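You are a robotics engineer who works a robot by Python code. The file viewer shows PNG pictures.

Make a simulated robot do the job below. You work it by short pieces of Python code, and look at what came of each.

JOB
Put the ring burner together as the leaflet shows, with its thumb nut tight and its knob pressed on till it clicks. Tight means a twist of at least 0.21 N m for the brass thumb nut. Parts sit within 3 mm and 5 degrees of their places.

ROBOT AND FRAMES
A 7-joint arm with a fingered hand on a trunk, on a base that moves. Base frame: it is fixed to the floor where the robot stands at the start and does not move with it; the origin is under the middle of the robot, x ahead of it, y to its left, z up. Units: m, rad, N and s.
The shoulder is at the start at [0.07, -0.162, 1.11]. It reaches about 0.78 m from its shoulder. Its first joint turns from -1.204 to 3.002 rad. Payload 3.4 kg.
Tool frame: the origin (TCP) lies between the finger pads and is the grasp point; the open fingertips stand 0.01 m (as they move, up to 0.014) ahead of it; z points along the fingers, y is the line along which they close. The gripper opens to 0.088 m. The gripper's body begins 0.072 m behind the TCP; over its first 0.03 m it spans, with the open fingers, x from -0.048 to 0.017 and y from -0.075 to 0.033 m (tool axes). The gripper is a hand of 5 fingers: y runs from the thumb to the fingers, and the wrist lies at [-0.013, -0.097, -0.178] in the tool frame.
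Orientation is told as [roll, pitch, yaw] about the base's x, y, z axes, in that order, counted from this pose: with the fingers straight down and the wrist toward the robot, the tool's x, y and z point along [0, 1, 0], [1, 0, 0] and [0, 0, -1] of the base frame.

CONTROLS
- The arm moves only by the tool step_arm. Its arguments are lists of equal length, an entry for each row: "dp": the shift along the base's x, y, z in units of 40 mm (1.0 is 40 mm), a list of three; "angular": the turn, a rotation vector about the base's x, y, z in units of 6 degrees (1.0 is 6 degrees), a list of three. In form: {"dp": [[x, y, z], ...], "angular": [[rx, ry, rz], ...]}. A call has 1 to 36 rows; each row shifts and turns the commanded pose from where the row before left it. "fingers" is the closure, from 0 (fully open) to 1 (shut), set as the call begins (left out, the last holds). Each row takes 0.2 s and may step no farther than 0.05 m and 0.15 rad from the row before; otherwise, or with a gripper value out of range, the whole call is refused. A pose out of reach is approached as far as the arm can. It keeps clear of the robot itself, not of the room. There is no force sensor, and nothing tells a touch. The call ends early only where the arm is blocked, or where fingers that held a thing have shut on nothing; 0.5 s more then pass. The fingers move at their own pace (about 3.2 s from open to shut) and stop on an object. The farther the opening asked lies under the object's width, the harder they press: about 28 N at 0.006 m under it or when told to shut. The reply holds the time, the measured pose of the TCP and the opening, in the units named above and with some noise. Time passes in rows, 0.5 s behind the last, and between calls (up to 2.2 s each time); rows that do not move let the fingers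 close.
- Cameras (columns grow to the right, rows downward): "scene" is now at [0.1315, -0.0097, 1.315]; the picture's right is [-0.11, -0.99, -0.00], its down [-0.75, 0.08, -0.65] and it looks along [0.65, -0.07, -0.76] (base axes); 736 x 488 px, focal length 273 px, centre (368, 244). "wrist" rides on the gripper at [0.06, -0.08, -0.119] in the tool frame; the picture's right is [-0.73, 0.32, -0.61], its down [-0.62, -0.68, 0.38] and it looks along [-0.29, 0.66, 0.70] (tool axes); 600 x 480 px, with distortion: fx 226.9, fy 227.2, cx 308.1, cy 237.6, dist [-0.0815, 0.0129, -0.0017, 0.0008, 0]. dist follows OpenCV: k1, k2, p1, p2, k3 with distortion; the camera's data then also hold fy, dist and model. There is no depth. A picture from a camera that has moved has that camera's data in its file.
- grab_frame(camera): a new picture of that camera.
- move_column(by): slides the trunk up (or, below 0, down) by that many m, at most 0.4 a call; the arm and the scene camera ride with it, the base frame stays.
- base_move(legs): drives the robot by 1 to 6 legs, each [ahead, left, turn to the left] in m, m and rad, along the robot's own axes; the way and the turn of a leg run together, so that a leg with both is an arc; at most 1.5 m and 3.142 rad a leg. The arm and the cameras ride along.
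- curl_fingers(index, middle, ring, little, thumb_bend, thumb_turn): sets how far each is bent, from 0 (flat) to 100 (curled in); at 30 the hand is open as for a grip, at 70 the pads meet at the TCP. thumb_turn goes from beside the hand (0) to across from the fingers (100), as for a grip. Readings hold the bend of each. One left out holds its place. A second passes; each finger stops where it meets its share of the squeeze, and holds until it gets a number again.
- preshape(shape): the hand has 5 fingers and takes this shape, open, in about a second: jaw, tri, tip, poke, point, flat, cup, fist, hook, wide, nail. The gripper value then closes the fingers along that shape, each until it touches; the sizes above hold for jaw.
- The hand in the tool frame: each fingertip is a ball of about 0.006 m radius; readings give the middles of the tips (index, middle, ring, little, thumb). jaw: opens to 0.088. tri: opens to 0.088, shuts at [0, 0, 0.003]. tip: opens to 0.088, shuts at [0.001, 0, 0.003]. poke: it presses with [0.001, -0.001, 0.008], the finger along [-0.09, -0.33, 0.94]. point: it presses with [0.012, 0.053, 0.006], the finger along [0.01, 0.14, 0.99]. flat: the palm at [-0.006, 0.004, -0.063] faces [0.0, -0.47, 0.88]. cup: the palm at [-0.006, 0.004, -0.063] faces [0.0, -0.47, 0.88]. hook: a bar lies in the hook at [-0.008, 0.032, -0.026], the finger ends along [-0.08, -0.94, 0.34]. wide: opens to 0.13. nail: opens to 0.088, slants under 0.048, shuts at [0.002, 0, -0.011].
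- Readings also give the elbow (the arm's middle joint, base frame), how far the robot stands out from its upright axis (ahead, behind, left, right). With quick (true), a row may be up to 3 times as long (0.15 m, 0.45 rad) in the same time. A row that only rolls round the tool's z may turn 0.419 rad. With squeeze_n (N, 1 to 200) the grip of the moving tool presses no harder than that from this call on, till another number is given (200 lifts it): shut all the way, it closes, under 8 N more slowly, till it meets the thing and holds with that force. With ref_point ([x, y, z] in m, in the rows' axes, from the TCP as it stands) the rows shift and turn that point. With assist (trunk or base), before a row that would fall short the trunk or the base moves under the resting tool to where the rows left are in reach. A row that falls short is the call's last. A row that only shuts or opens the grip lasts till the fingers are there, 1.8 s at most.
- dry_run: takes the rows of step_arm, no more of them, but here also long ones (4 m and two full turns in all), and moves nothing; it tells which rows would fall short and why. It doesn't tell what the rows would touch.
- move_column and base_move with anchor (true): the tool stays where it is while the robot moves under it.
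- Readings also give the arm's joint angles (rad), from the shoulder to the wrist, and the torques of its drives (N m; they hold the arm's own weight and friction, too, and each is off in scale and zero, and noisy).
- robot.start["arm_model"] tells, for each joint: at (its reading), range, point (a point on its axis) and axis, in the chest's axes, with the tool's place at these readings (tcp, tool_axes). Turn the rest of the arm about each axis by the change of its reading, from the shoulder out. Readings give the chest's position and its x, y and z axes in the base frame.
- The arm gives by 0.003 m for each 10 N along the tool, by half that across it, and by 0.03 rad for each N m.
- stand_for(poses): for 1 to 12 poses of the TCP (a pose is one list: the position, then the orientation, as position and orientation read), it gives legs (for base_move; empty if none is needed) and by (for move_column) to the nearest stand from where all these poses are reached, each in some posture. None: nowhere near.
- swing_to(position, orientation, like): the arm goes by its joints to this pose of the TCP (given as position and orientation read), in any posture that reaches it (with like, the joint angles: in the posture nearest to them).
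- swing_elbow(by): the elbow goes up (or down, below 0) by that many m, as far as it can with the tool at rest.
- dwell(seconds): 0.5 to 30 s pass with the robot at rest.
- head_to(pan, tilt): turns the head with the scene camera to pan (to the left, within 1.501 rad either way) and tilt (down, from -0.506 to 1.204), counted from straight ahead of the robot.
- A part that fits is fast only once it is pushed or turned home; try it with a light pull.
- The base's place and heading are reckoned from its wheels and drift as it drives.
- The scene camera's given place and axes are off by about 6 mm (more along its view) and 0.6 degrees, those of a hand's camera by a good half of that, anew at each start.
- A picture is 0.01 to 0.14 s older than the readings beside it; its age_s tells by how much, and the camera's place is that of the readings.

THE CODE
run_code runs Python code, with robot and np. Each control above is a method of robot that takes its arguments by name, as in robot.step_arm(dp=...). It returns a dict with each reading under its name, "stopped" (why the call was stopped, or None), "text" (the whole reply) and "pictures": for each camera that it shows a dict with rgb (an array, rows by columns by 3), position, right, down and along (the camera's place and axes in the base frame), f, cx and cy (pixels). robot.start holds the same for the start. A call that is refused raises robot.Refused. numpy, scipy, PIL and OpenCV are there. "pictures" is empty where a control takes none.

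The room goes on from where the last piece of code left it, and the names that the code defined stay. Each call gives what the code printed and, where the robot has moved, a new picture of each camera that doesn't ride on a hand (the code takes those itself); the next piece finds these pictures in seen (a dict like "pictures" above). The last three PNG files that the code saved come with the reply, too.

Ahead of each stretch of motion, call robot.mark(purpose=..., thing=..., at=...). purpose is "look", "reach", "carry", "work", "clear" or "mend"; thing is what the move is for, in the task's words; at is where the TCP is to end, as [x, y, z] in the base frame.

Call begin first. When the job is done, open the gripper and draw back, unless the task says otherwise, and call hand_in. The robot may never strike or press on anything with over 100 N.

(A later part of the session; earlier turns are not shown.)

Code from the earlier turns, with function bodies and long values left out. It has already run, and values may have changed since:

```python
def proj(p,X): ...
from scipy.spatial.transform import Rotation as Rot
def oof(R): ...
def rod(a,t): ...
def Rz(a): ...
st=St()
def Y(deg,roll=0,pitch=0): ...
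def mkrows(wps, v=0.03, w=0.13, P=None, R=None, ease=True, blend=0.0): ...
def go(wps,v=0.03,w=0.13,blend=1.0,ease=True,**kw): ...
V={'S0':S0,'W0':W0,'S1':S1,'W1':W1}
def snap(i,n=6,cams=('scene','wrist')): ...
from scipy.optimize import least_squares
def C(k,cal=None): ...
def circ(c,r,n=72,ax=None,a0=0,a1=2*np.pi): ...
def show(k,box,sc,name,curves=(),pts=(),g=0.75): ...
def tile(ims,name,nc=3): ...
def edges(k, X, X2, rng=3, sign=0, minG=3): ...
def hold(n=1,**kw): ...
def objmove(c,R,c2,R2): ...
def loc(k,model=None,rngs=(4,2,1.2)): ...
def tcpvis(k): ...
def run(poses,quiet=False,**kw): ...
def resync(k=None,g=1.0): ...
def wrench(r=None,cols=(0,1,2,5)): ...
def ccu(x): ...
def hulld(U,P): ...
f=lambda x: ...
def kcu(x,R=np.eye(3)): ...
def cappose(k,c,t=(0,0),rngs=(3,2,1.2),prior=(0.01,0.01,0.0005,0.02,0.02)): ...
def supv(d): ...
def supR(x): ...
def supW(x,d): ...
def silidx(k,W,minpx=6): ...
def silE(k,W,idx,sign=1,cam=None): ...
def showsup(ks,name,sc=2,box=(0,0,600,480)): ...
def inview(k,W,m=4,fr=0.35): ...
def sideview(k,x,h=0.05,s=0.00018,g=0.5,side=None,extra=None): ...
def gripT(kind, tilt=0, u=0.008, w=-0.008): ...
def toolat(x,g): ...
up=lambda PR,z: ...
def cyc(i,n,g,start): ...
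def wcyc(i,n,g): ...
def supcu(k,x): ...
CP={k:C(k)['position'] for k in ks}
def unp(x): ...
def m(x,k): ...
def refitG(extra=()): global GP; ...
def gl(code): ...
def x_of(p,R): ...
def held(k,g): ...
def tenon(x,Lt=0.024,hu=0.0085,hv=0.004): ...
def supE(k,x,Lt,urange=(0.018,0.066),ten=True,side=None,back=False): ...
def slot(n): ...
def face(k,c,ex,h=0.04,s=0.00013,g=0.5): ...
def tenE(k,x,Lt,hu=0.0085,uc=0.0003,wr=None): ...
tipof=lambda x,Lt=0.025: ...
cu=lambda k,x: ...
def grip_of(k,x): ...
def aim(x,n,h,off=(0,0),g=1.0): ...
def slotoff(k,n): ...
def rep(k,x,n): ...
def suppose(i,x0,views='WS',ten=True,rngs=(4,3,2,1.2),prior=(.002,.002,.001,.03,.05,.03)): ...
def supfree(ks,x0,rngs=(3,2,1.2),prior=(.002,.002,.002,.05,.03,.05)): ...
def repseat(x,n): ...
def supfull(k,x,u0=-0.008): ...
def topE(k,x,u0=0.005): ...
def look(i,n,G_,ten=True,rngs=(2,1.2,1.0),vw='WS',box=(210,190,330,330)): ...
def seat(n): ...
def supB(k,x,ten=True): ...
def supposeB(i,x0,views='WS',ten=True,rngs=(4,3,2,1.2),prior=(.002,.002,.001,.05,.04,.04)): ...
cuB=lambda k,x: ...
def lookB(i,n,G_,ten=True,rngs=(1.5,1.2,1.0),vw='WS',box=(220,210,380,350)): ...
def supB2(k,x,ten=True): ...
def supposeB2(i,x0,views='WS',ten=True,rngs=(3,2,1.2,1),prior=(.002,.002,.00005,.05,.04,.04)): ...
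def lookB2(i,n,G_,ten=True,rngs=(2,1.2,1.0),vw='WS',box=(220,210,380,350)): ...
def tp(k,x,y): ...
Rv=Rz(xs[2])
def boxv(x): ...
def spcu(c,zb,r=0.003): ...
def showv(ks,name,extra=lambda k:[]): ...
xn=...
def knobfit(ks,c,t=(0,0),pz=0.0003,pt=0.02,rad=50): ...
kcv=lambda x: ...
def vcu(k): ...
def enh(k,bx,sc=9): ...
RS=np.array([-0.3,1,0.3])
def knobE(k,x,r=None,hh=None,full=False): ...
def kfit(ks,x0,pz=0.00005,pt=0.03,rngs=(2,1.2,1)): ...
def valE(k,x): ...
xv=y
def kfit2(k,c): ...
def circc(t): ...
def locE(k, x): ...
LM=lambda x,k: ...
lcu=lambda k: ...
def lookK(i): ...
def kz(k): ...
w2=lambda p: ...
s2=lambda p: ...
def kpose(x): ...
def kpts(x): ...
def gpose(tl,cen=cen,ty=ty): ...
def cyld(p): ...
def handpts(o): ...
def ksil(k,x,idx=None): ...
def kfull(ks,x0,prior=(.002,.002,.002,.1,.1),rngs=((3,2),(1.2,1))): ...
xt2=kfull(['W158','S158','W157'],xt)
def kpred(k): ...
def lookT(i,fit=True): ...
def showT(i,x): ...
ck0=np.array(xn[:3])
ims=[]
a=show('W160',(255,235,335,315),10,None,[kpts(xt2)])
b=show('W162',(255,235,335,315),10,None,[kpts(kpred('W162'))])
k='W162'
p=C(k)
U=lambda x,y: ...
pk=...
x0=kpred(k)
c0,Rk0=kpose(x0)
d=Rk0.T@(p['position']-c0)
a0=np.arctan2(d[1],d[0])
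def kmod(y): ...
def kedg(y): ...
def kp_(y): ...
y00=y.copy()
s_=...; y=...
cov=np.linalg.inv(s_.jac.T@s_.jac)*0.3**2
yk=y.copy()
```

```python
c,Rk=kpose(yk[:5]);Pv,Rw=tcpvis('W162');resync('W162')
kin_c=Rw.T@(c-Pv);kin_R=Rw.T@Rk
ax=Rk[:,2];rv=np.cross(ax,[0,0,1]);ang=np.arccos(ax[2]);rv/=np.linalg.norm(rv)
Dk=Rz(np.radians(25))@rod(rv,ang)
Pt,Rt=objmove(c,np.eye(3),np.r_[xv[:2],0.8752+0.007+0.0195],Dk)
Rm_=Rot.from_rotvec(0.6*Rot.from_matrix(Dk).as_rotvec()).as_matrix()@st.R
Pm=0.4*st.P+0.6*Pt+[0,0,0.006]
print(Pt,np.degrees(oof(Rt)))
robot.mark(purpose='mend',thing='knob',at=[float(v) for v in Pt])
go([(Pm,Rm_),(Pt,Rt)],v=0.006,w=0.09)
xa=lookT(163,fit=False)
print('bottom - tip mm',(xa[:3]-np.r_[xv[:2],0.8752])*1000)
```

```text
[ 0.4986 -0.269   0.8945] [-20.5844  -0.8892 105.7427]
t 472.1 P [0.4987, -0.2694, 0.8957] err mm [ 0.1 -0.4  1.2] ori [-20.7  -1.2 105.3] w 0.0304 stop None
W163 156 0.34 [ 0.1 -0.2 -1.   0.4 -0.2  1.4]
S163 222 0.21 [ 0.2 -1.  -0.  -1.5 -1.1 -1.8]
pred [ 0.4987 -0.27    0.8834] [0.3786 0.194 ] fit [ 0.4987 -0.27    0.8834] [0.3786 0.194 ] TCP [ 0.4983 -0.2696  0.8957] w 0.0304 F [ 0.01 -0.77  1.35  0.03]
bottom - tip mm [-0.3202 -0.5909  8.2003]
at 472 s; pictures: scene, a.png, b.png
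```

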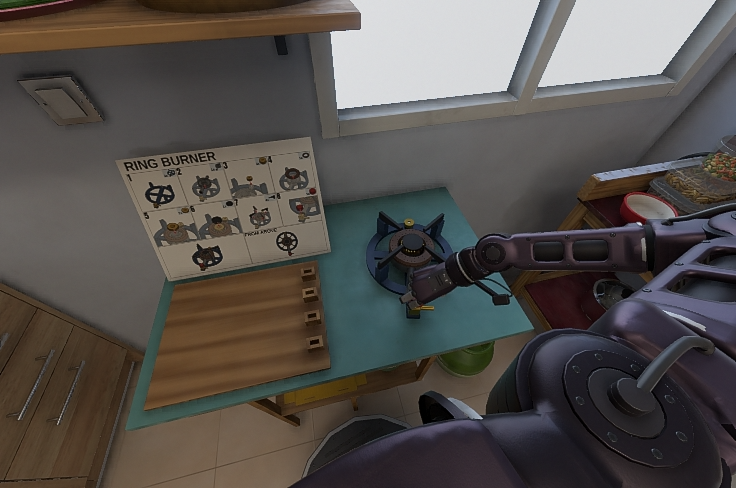

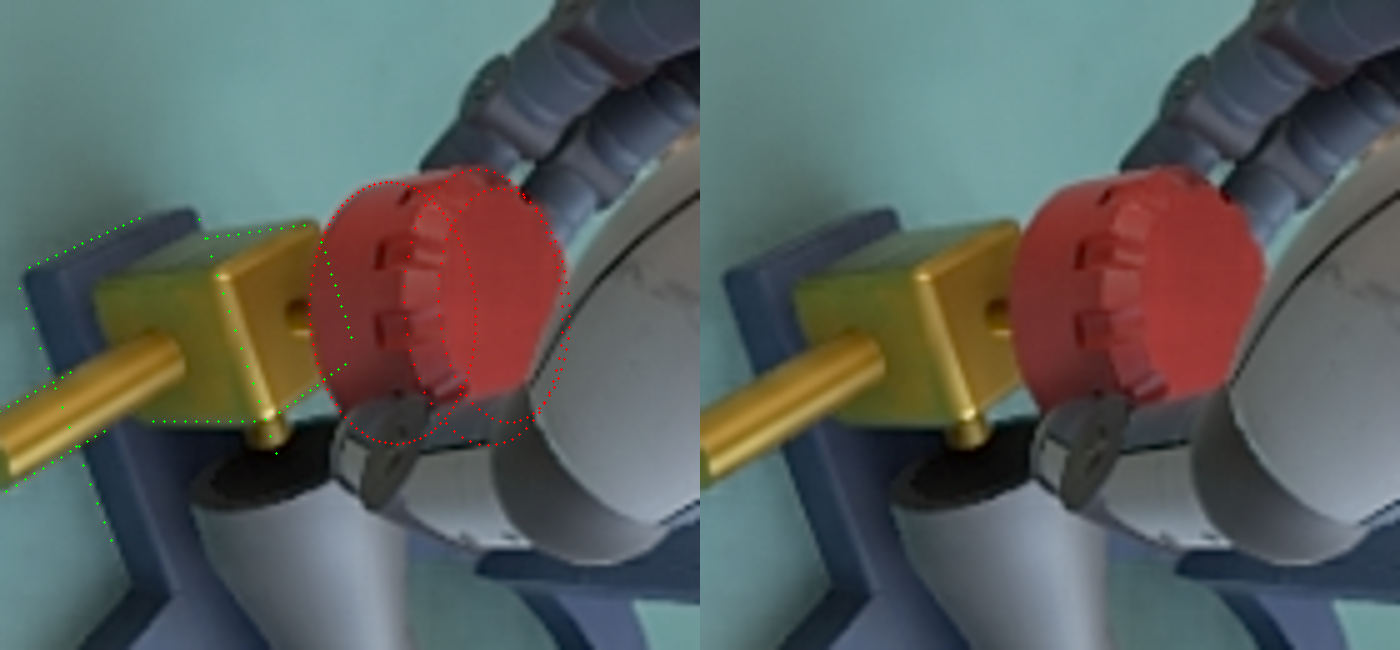

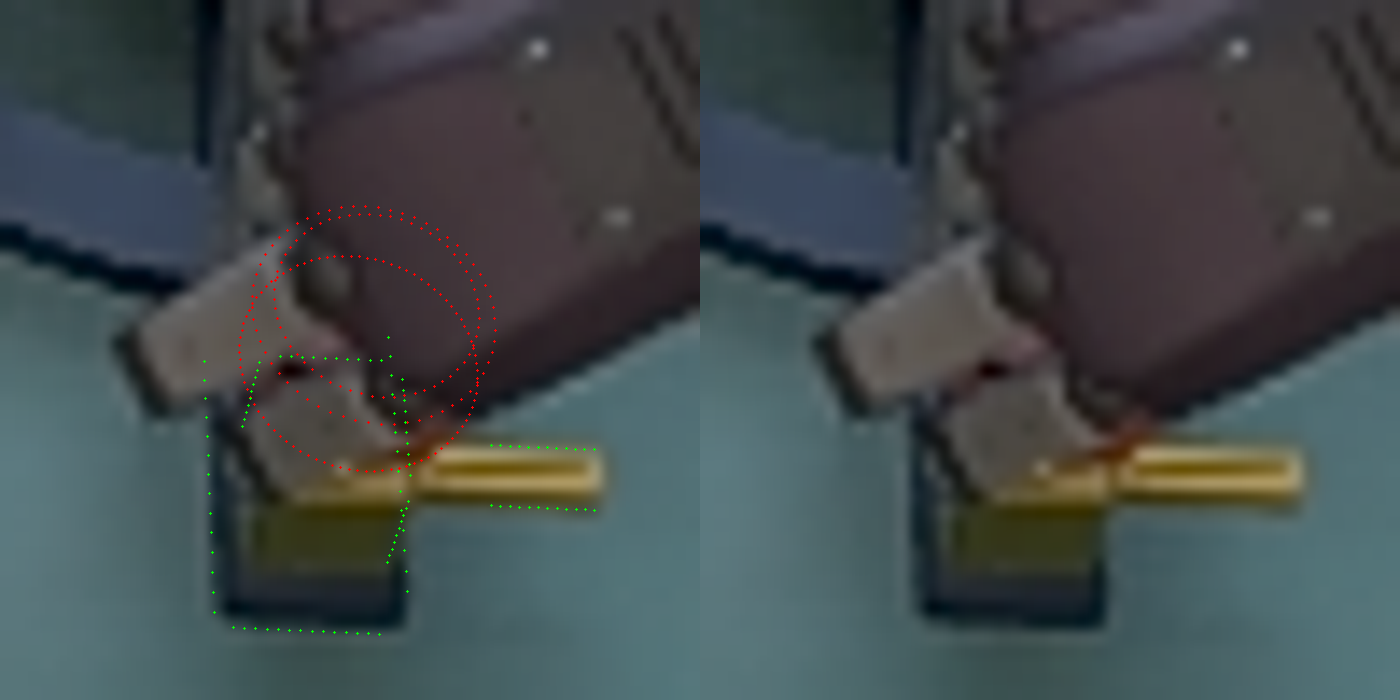

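```python
print(kin_c*1000,kin_R[:,2],(kin_c-0.01*kin_R[:,2])*1000,circc(st.r['fingertips']),st.r['fingertips'])
for k in['W139','W140','W141','W142','W143','W144','W145']:
    P,R=tcpvis(k);print(k,circc(V[k]['r']['fingertips']),V[k]['r']['grip_width'],np.round(R.T@(np.r_[xv[:2],P[2]]-P)*1000,1),P[2])
sp=np.vstack([circ(np.r_[xv[:2],z],0.003,30) for z in (0.8622,0.8752)])
show('W163',(215,245,305,320),14,'a.png',[sp]+lcu('W163')+[kpts(xa)])
```

```text
[-2.8106 -0.3723 -6.6309] [-0.3517  0.0187 -0.9359] [ 0.7068 -0.5593  2.7283] [-0.0008 -0.0001] [[0.0073, 0.0205, 0.0031], [-0.0068, 0.0212, 0.0028], [-0.022, -0.004, -0.0545], [-0.031, -0.0041, -0.0591], [0.0, -0.0222, 0.0024]]
W139 [-0.0012 -0.0029] 0.027 [  44.8 -360.7   -0.5] 0.8420370574593732
W140 [-0.0022 -0.0029] 0.0272 [-1.9 -2.9  0. ] 0.9190132853405348
W141 [-0.0011 -0.0029] 0.0267 [-1.7 -2.6  0. ] 0.8915988324452215
W142 [-0.0011 -0.0028] 0.0278 [-2.  -2.8  0. ] 0.8871774407885508
W143 [-0.0011 -0.0027] 0.0267 [-1.5 -2.3  0. ] 0.8824469742135871
W144 [-0.0009 -0.0026] 0.0264 [-1.5 -2.2  0. ] 0.8783020355459427
W145 [-0.0029 -0.0029] 0.0254 [-1.7 -2.4  0. ] 0.8764032502217673
at 472 s; pictures: a.png
```

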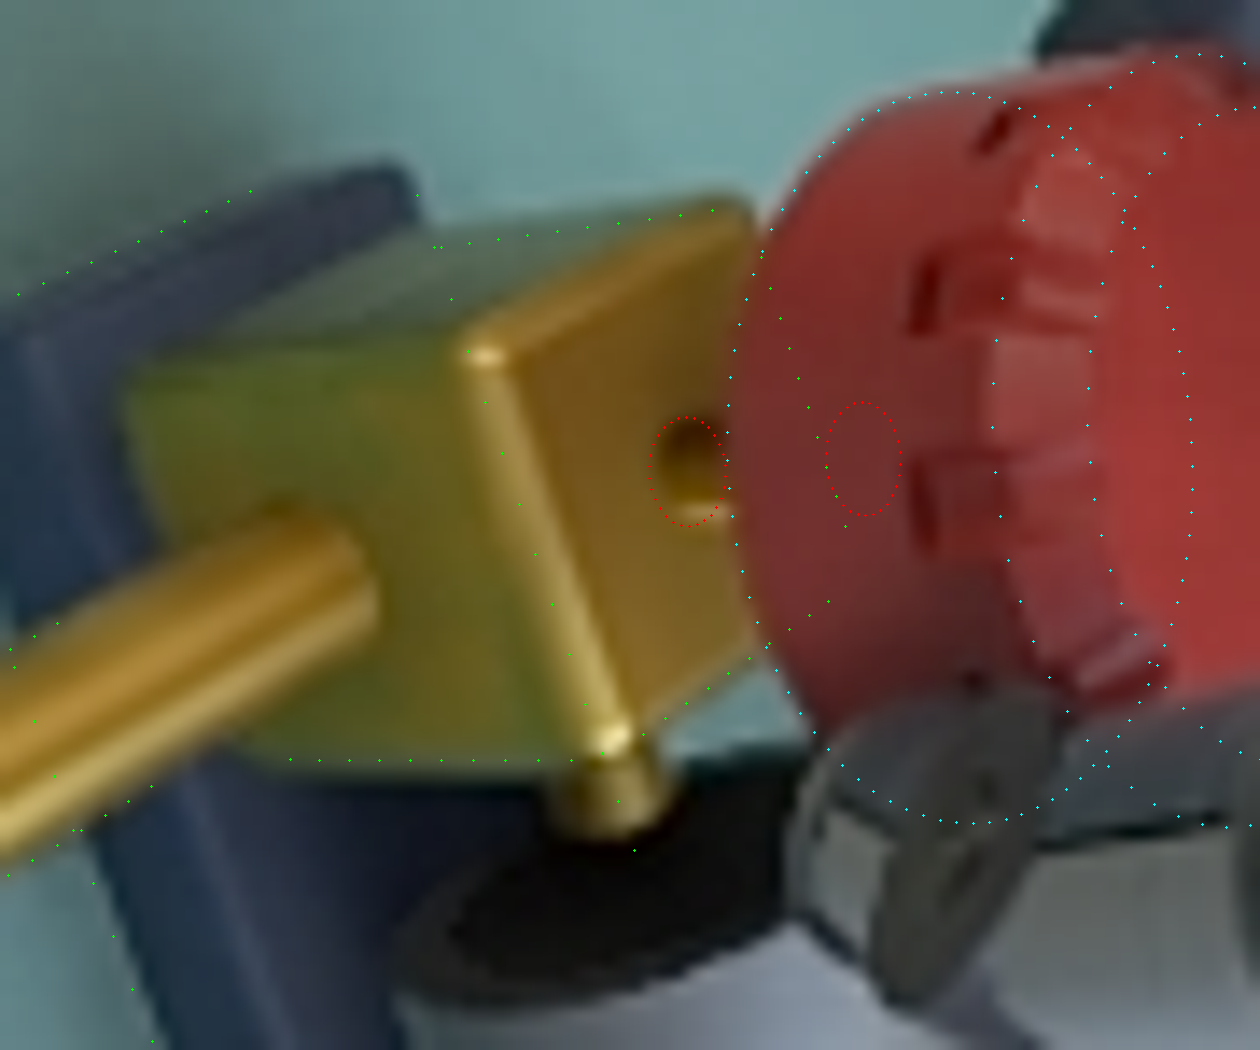

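```python
resync('W163')
robot.mark(purpose='mend',thing='knob',at=[float(v) for v in st.P+[0.0004,0.0004,-0.020]])
go([(st.P+[0.0004,0.0004,-0.006],None,0.004),(st.P+[0.0004,0.0004,-0.012],None,0.002)])
xa=lookT(164,fit=False)
print('bottom - tip mm',(xa[:3]-np.r_[xv[:2],0.8752])*1000,st.r['fingertips'])
```

```text
t 473.5 P [0.4992, -0.268, 0.8842] err mm [0.5 1.2 0.5] ori [-20.7  -1.2 105.3] w 0.0301 stop None
W164 149 0.36 [-1.1 -1.3 -0.8 -1.  -0.2 -2.2]
S164 206 0.24 [-0.  -0.7  0.2 -1.2 -0.6 -1.5]
pred [ 0.498  -0.2696  0.8715] [ 0. -0.] fit [ 0.498  -0.2696  0.8715] [ 0. -0.] TCP [ 0.4975 -0.2692  0.8838] w 0.0301 F [-0.23 -1.56  3.08  0.02]
bottom - tip mm [-0.9948 -0.203  -3.7409] [[0.0073, 0.0205, 0.0031], [-0.0068, 0.0212, 0.0028], [-0.022, -0.004, -0.0545], [-0.031, -0.0041, -0.0591], [0.0, -0.0222, 0.0024]]
at 474 s; pictures: scene, a.png, b.png
```

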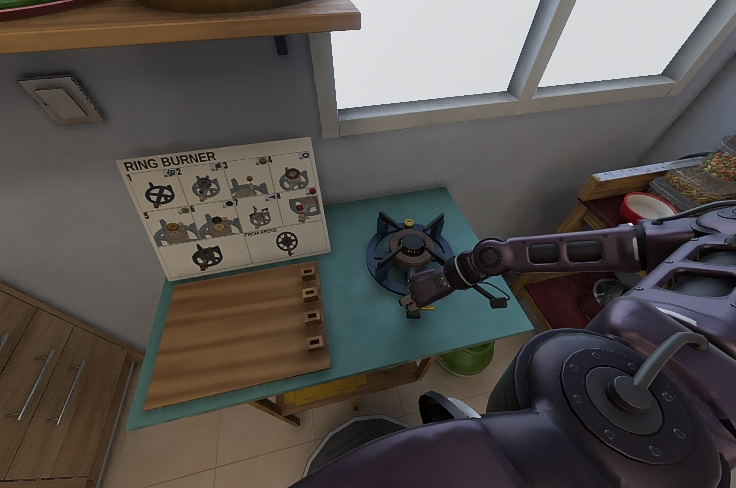

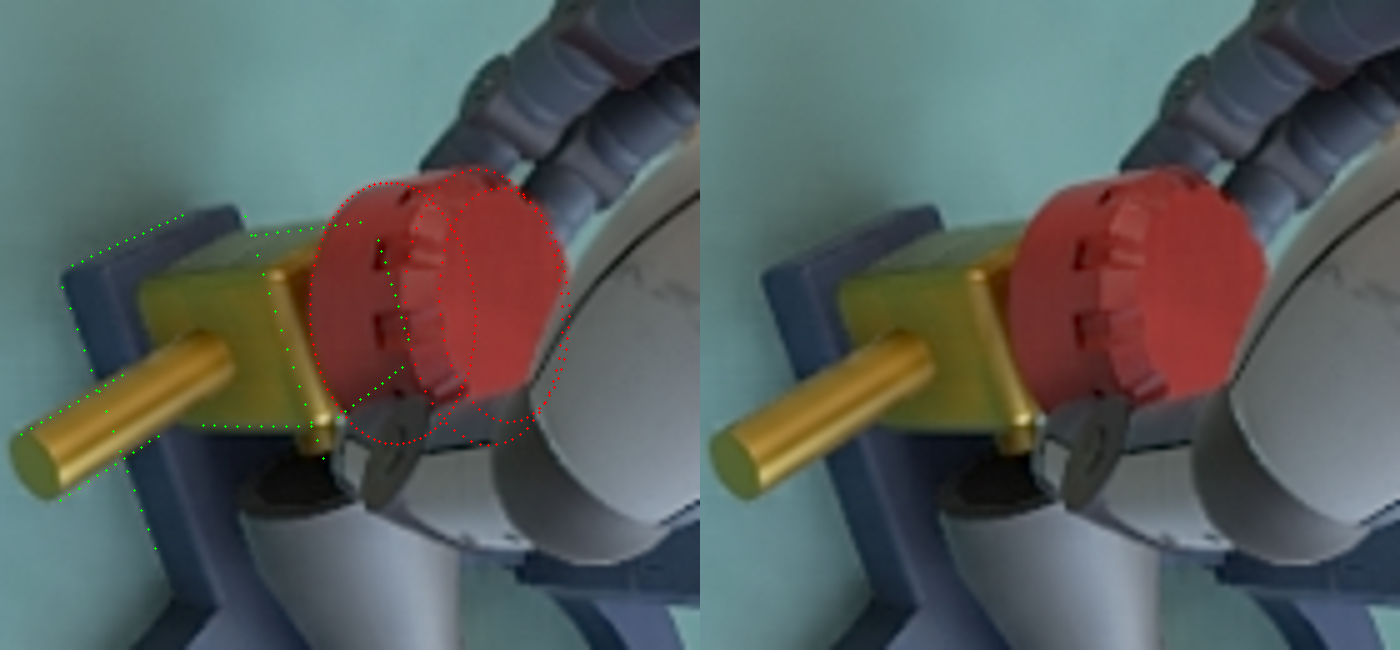

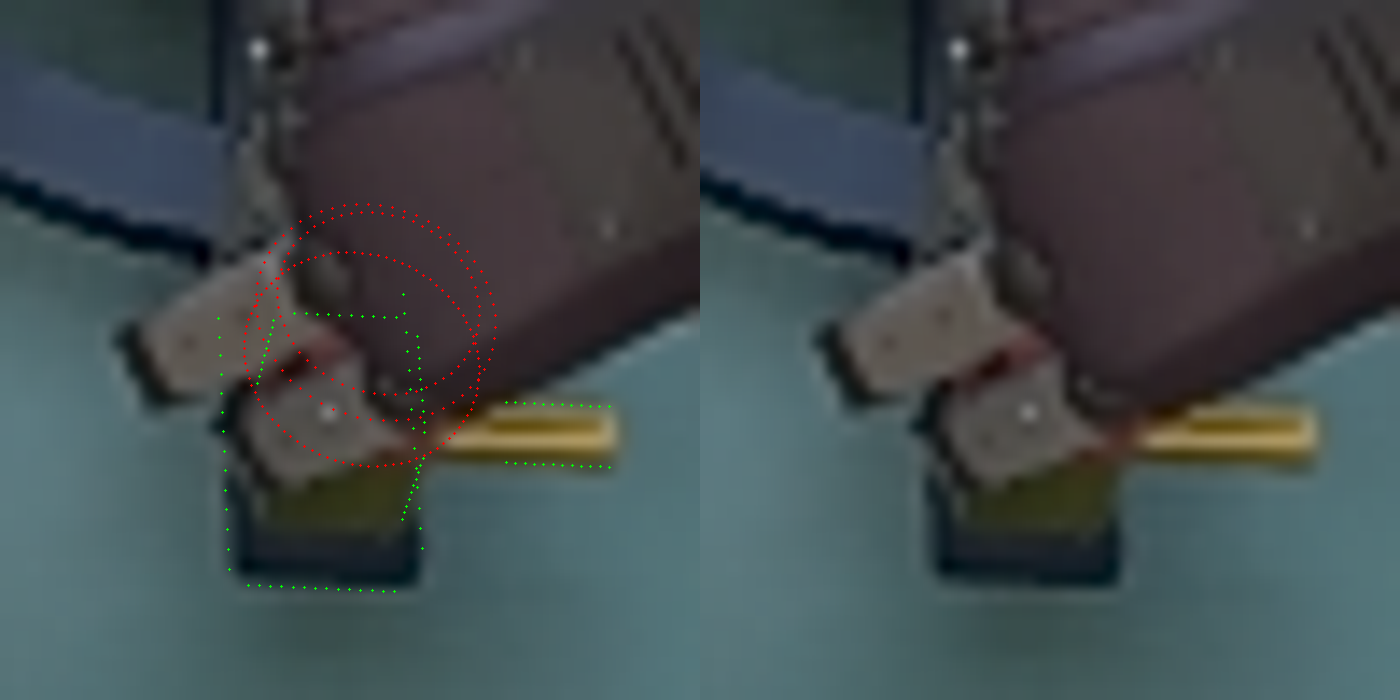

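```python
go([(st.P+[0.0004,-0.0002,-0.0092],None,0.0025)])
xa=lookT(165,fit=False)
print('bottom - tip mm',(xa[:3]-np.r_[xv[:2],0.8752])*1000,st.r['fingertips']);kz('W165')
```

```text
t 474.8 P [0.4979, -0.2688, 0.8749] err mm [-1.2  0.6  0.4] ori [-20.7  -1.2 105.3] w 0.0305 stop None
W165 125 0.32 [-0.4 -1.1 -0.4 -3.4  1.  -3. ]
S165 216 0.2 [-0.  -0.3  0.  -0.8 -0.6 -2.4]
pred [ 0.4985 -0.2693  0.8628] [ 0. -0.] fit [ 0.4985 -0.2693  0.8628] [ 0. -0.] TCP [ 0.498  -0.2689  0.8751] w 0.0305 F [0.4  0.03 5.43 0.02]
bottom - tip mm [ -0.5054   0.0728 -12.429 ] [[0.0073, 0.0205, 0.0031], [-0.0074, 0.0204, 0.0028], [-0.022, -0.004, -0.0545], [-0.031, -0.0041, -0.0591], [-0.001, -0.0227, 0.0019]]
W165 knob top if on the spindle 0.8831 side mm -0.6
at 475 s; pictures: scene, a.png, b.png
```

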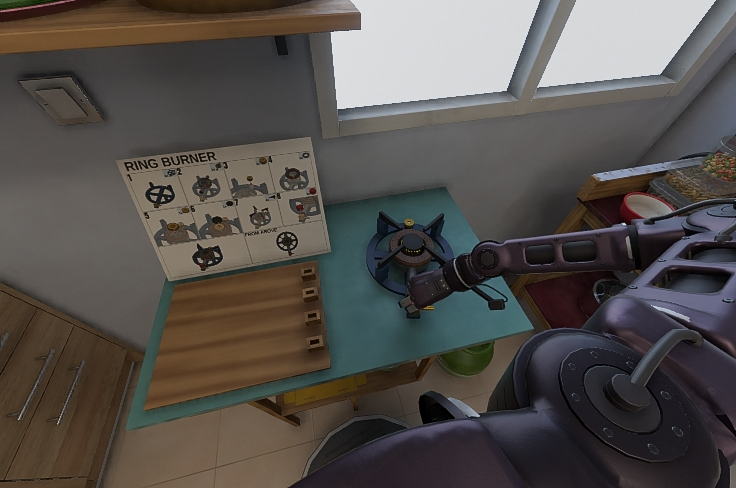

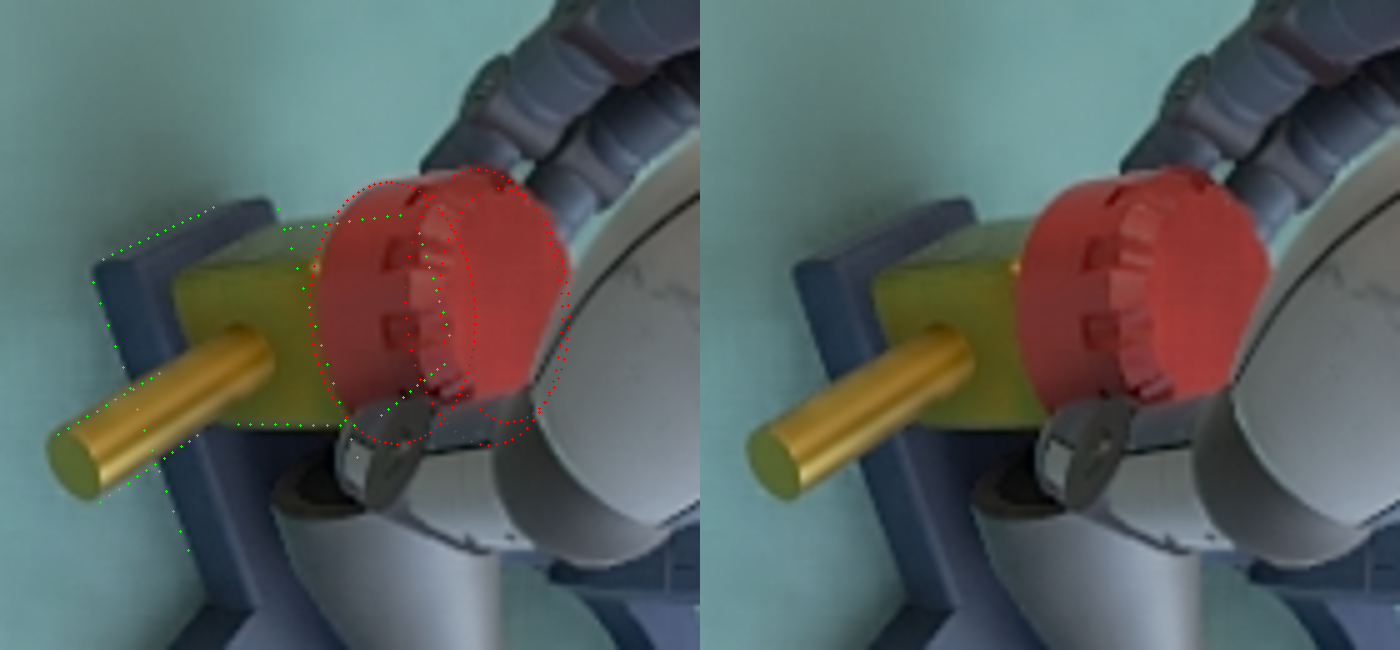

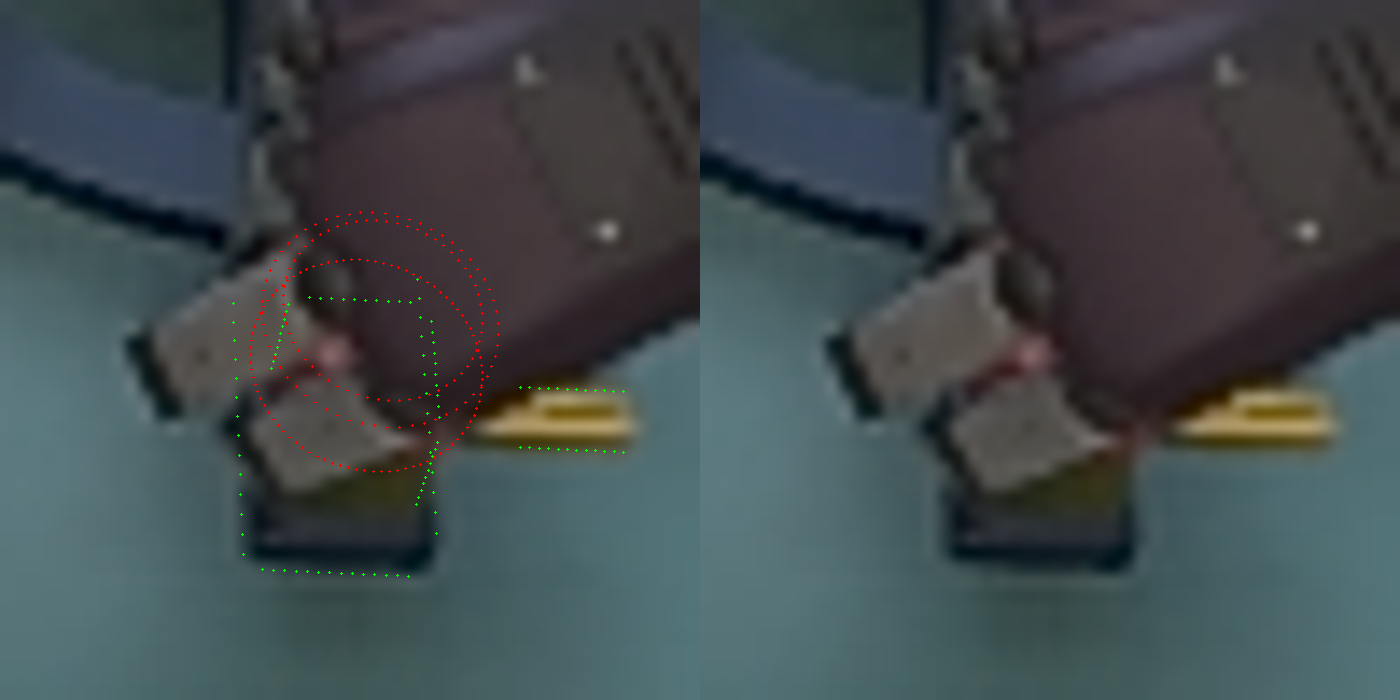

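```python
Pp=np.r_[xv[:2],0.901];Rp=Y(105)
resync('W165')
robot.mark(purpose='reach',thing='knob',at=[float(v) for v in Pp])
P0_,R0_=st.P.copy(),st.R.copy()
run([(P0_,R0_)]*3+mkrows([(Pp,Rp)],v=0.007,w=0.08),fingers=0.42)
hold(1,fingers=1,squeeze_n=20)
def lookP(i):
    snap(i);w_,s_='W%d'%i,'S%d'%i
    for k in(w_,s_): CP[k]=C(k)['position']
    loc(w_,LM,rngs=(5,3,2,1.2));loc(s_,LM);kz(w_)
    P,R=tcpvis(w_);print('TCP',P,'cmd',st.P,'w',st.r['grip_width'],'F',wrench());print('tips tool',np.array(st.r['fingertips'])[[0,1,4]].tolist(),st.r['bend']);print('tips - knob top mm',np.round((P+np.array(st.r['fingertips'])[[0,1,4]]@R.T-np.r_[xv[:2],0.8829])*1000,1).tolist())
    x=np.r_[xv[:2],0.8829-0.0195,0,0]
    tile([show(w_,(205,205,355,345),5,None,[kpts(x)]+lcu(w_)),show(w_,(205,205,355,345),5,None)],'a.png',2)
    u=proj(C(s_),[x[:3]])[0].astype(int);bx=(u[0]-25,u[1]-25,u[0]+25,u[1]+25)
    tile([show(s_,bx,14,None,[kpts(x)]+lcu(s_)),show(s_,bx,14,None)],'b.png',2)
lookP(166)
```

```text
t 478.0 P [0.502, -0.2692, 0.9001] err mm [ 3.   0.2 -0.9] ori [ -0.2   0.1 104.7] w 0.0507 stop None
t 480.5 P [0.5009, -0.2701, 0.9] err mm [ 1.9 -0.7 -1. ] ori [ -0.2   0.1 104.7] w 0.0 stop None
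W166 169 0.18 [-0.1 -0.7 -0.6 -0.4  1.2 -1.3]
S166 197 0.26 [-0.1 -0.4 -0.6 -0.7 -0.7 -1.3]
W166 knob top if on the spindle 0.8832 side mm -0.2
TCP [ 0.5009 -0.2697  0.8996] cmd [ 0.499  -0.2694  0.901 ] w 0.0 F [ 0.17 -0.39  1.1   0.02]
tips tool [[0.0072, 0.0012, 0.0027], [-0.0073, 0.0, 0.0031], [-0.0001, -0.0027, 0.0023]] [70.0, 72.0, 97.0, 98.0, 70.0, 100.0]
tips - knob top mm [[-5.3, -1.0, 14.0], [9.0, 1.5, 13.7], [2.7, -3.0, 14.4]]
at 483 s; pictures: scene, a.png, b.png
```

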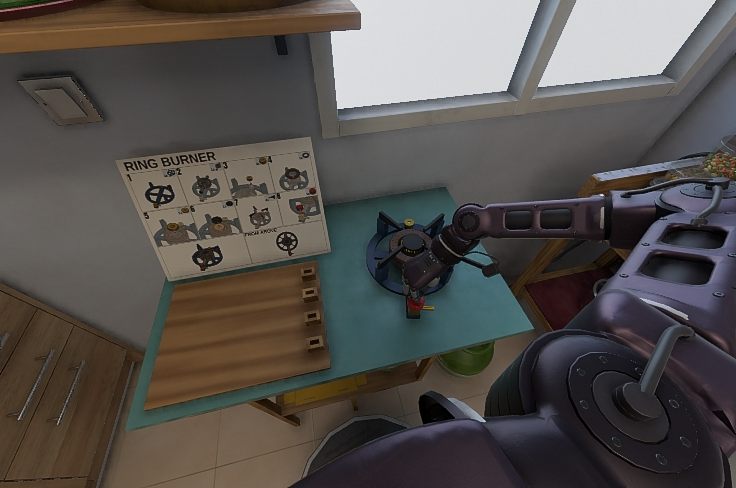

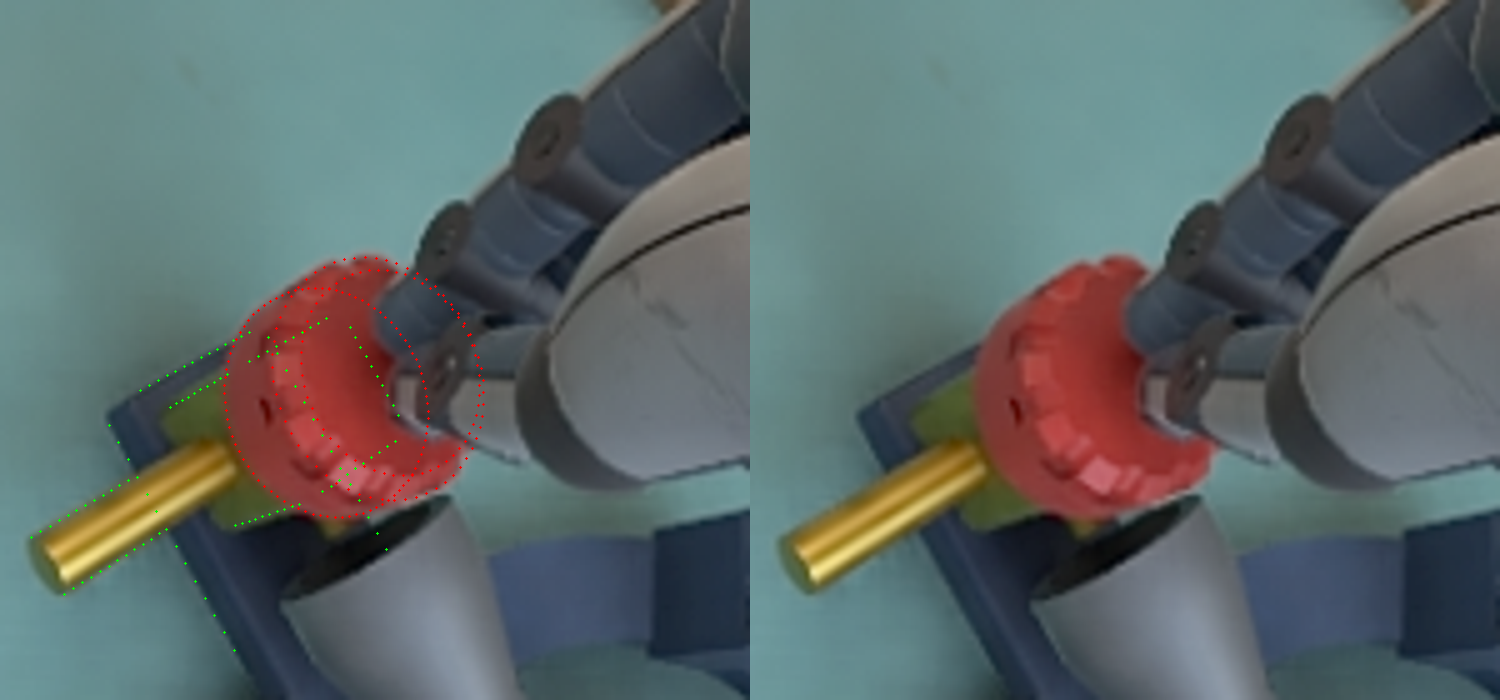

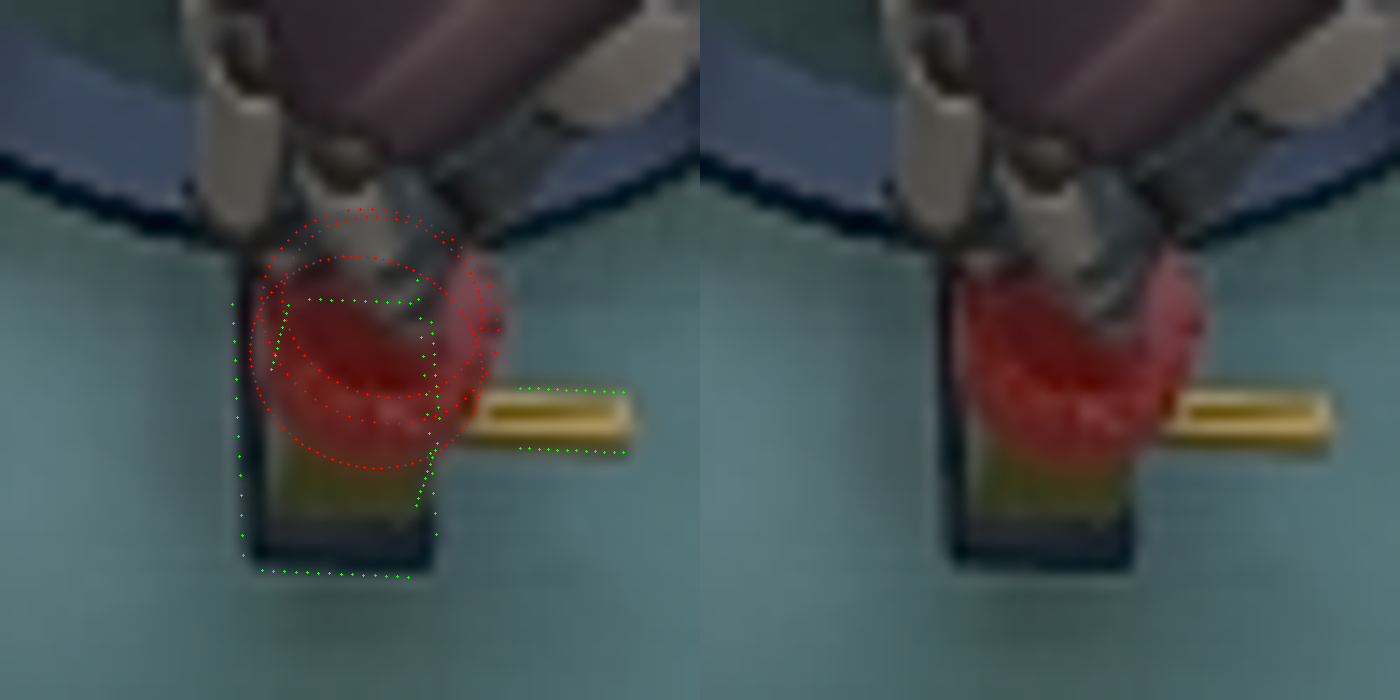

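```python
resync('W166')
Pc_=st.P+[-0.002,0.0008,-0.008]
robot.mark(purpose='work',thing='knob',at=[float(v) for v in Pc_])
go([(Pc_+[0,0,0.002],None,0.004),(Pc_-[0,0,0.010],None,0.0025)])
lookP(167)
```

```text
t 484.6 P [0.4989, -0.2716, 0.8951] err mm [-0.  -2.7 13.5] ori [ -0.6   0.4 104.4] w 0.0 stop None
W167 160 0.16 [ 0.6  1.2  0.8 -1.4  1.6 -1.7]
S167 199 0.36 [-0.7  0.5 -0.7  0.1 -0.3  0. ]
W167 knob top if on the spindle 0.8831 side mm -0.2
TCP [ 0.4985 -0.2709  0.8938] cmd [ 0.4989 -0.2689  0.8816] w 0.0 F [  2.12 -11.09  35.28   0.01]
tips tool [[0.0057, 0.0004, 0.0022], [-0.0081, -0.0024, 0.0012], [-0.0007, -0.0022, 0.0024]] [71.0, 73.0, 100.0, 100.0, 71.0, 100.0]
tips - knob top mm [[-6.0, -2.6, 8.6], [8.0, -1.8, 9.8], [0.8, -3.5, 8.5]]
at 485 s; pictures: scene, a.png, b.png
```

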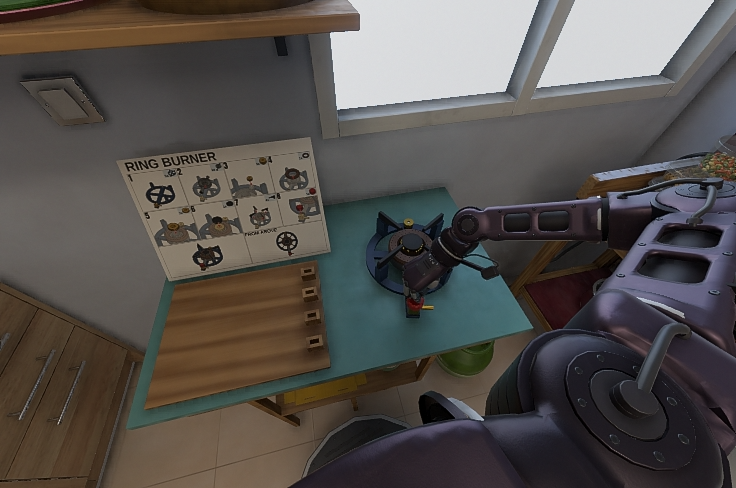

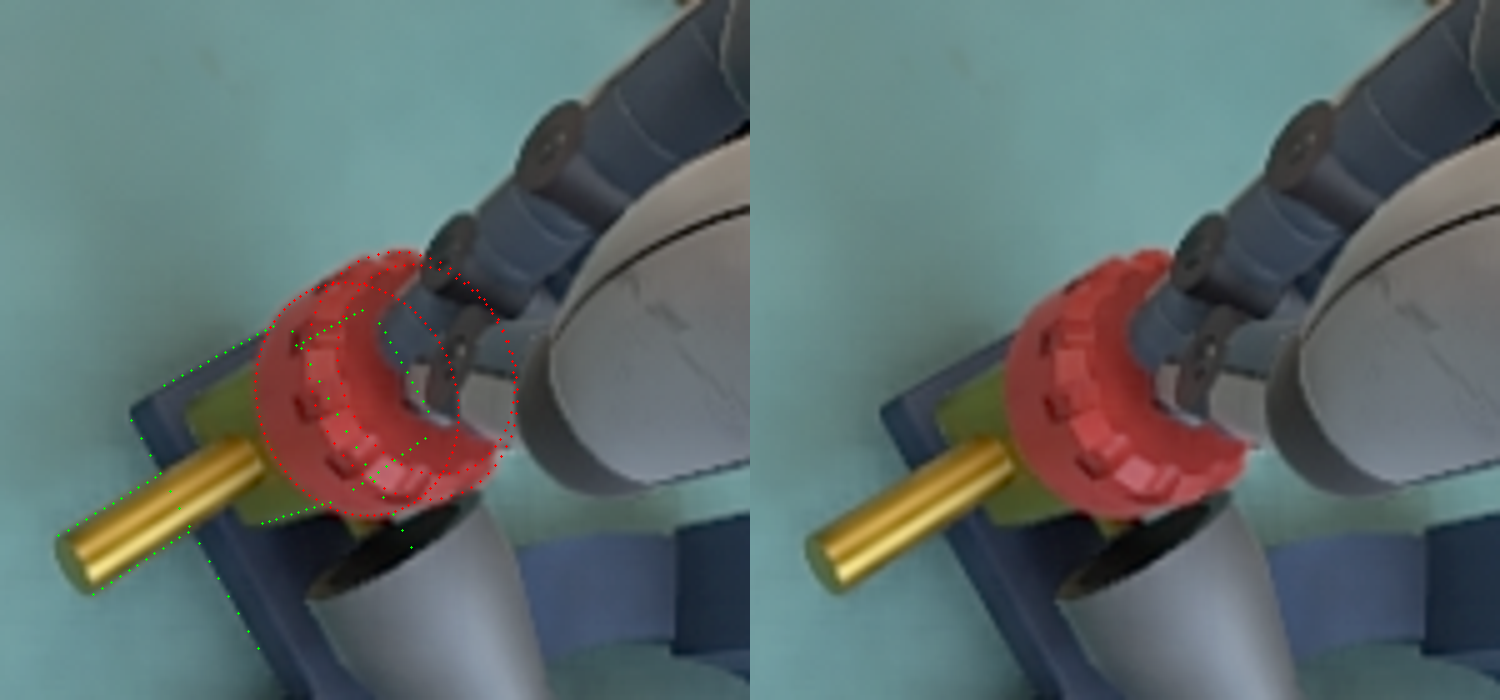

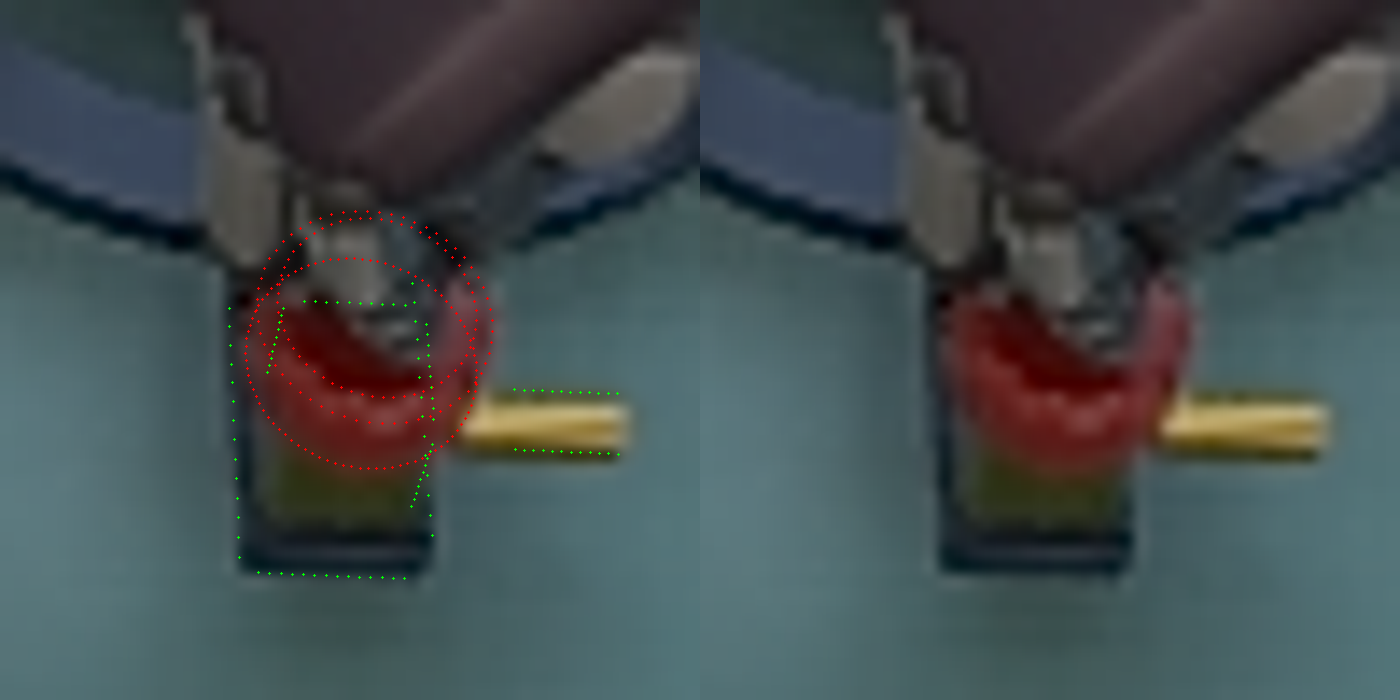

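```python
go([(st.P+[0.0002,-0.0014,-0.005],None,0.0025)])
lookP(168)
```

```text
t 485.5 P [0.4988, -0.2717, 0.895] err mm [-0.3 -1.4 18.4] ori [ -0.6   0.4 104.4] w 0.0 stop None
W168 159 0.16 [ 0.6  1.   0.7 -1.   1.3 -1.5]
S168 212 0.3 [ 0.1  0.  -0.  -0.  -0.5  1.1]
W168 knob top if on the spindle 0.8836 side mm -0.2
TCP [ 0.4983 -0.2711  0.8938] cmd [ 0.4991 -0.2703  0.8766] w 0.0 F [-1.5  -9.81 43.9  -0.15]
tips tool [[0.0057, 0.0004, 0.0022], [-0.0081, -0.0024, 0.0012], [-0.0007, -0.0022, 0.0024]] [71.0, 73.0, 100.0, 100.0, 72.0, 100.0]
tips - knob top mm [[-6.3, -2.7, 8.6], [7.8, -2.0, 9.8], [0.6, -3.7, 8.5]]
at 485 s; pictures: scene, a.png, b.png
```

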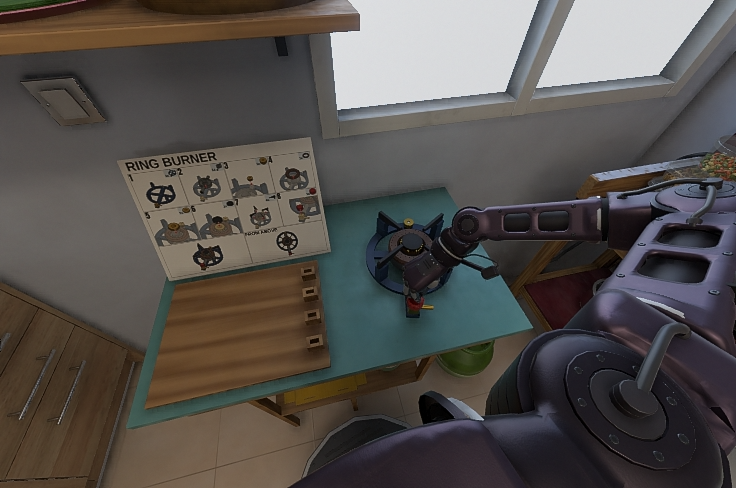

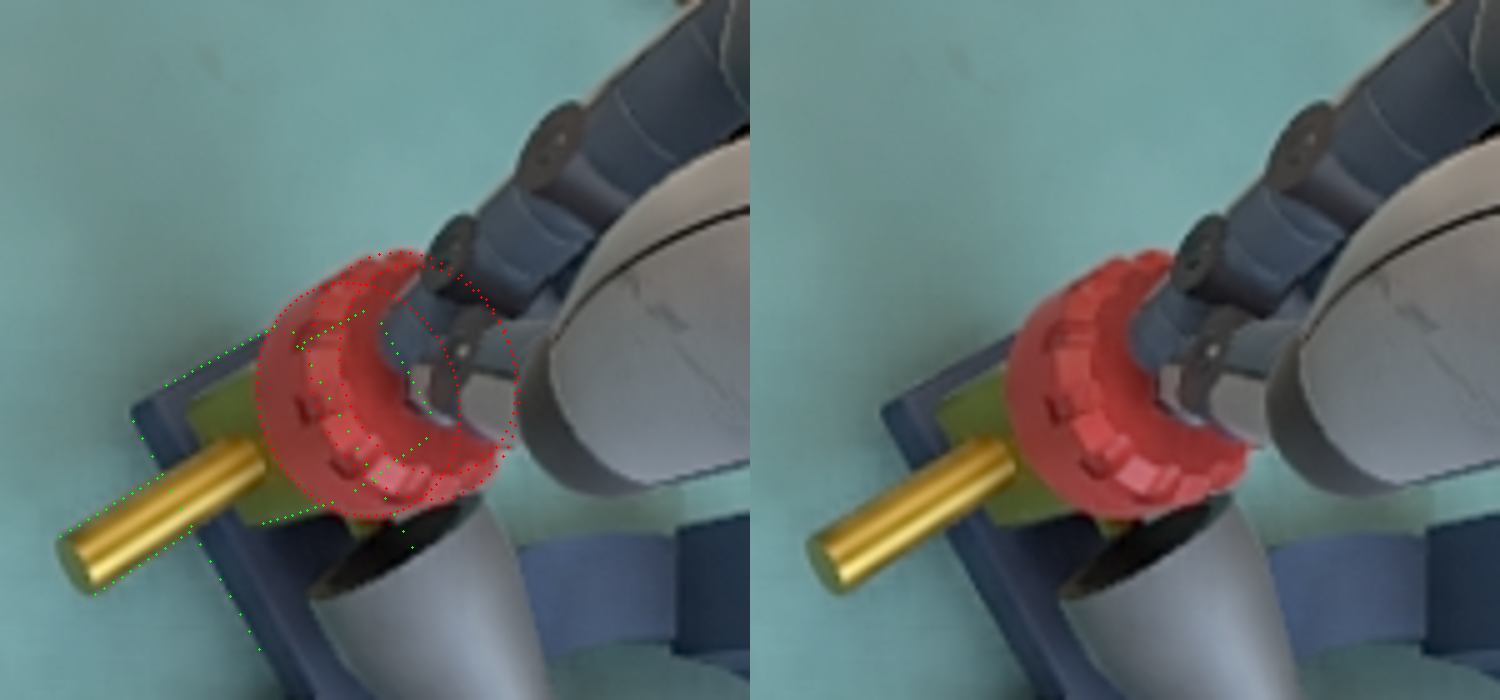

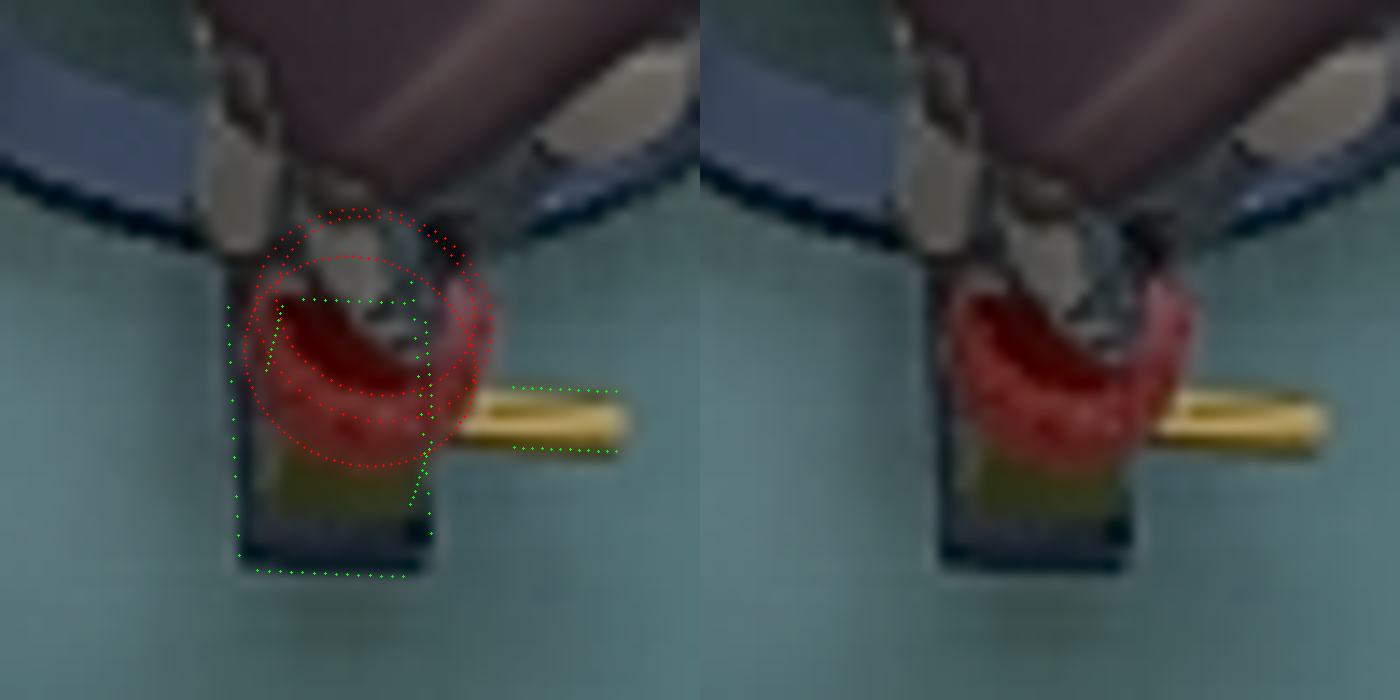

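```python
Pg=np.r_[xv[:2],0.877]+Y(105)@[0.0005,0.0005,0]
robot.mark(purpose='reach',thing='knob',at=[float(v) for v in Pg])
go([(np.r_[st.P[:2],0.894],None),(np.r_[Pg[:2],0.8995],None)],v=0.007)
hold(1,fingers=0.42)
print(st.r['grip_width'],st.r['fingertips'])
lookP(169)
```

```text
t 487.0 P [0.4979, -0.2691, 0.9013] err mm [-0.5 -0.1  1.8] ori [ -0.2   0.1 104.6] w 0.0 stop None
t 488.4 P [0.4978, -0.2691, 0.901] err mm [-0.6 -0.1  1.5] ori [ -0.2   0.1 104.6] w 0.0505 stop None
0.0505 [[0.007, 0.0312, 0.0028], [-0.0066, 0.0309, 0.0029], [-0.0209, -0.0065, -0.0473], [-0.0316, -0.0073, -0.0517], [0.0007, -0.0319, 0.0016]]
W169 155 0.19 [-1.   0.2  0.1 -0.2  1.  -0.7]
S169 185 0.33 [ 0.1 -0.6 -0.2 -0.9 -0.9 -1.2]
W169 knob top if on the spindle 0.8833 side mm -0.2
TCP [ 0.4978 -0.2693  0.9   ] cmd [ 0.4984 -0.269   0.8995] w 0.0505 F [ 0.2  -0.26  0.83  0.01]
tips tool [[0.007, 0.0312, 0.0028], [-0.0066, 0.0309, 0.0029], [0.0007, -0.0319, 0.0016]] [47.0, 47.0, 95.0, 96.0, 47.0, 100.0]
tips - knob top mm [[-15.8, 28.5, 14.2], [-2.6, 31.6, 14.2], [6.1, -31.0, 15.6]]
at 488 s; pictures: scene, a.png, b.png
```

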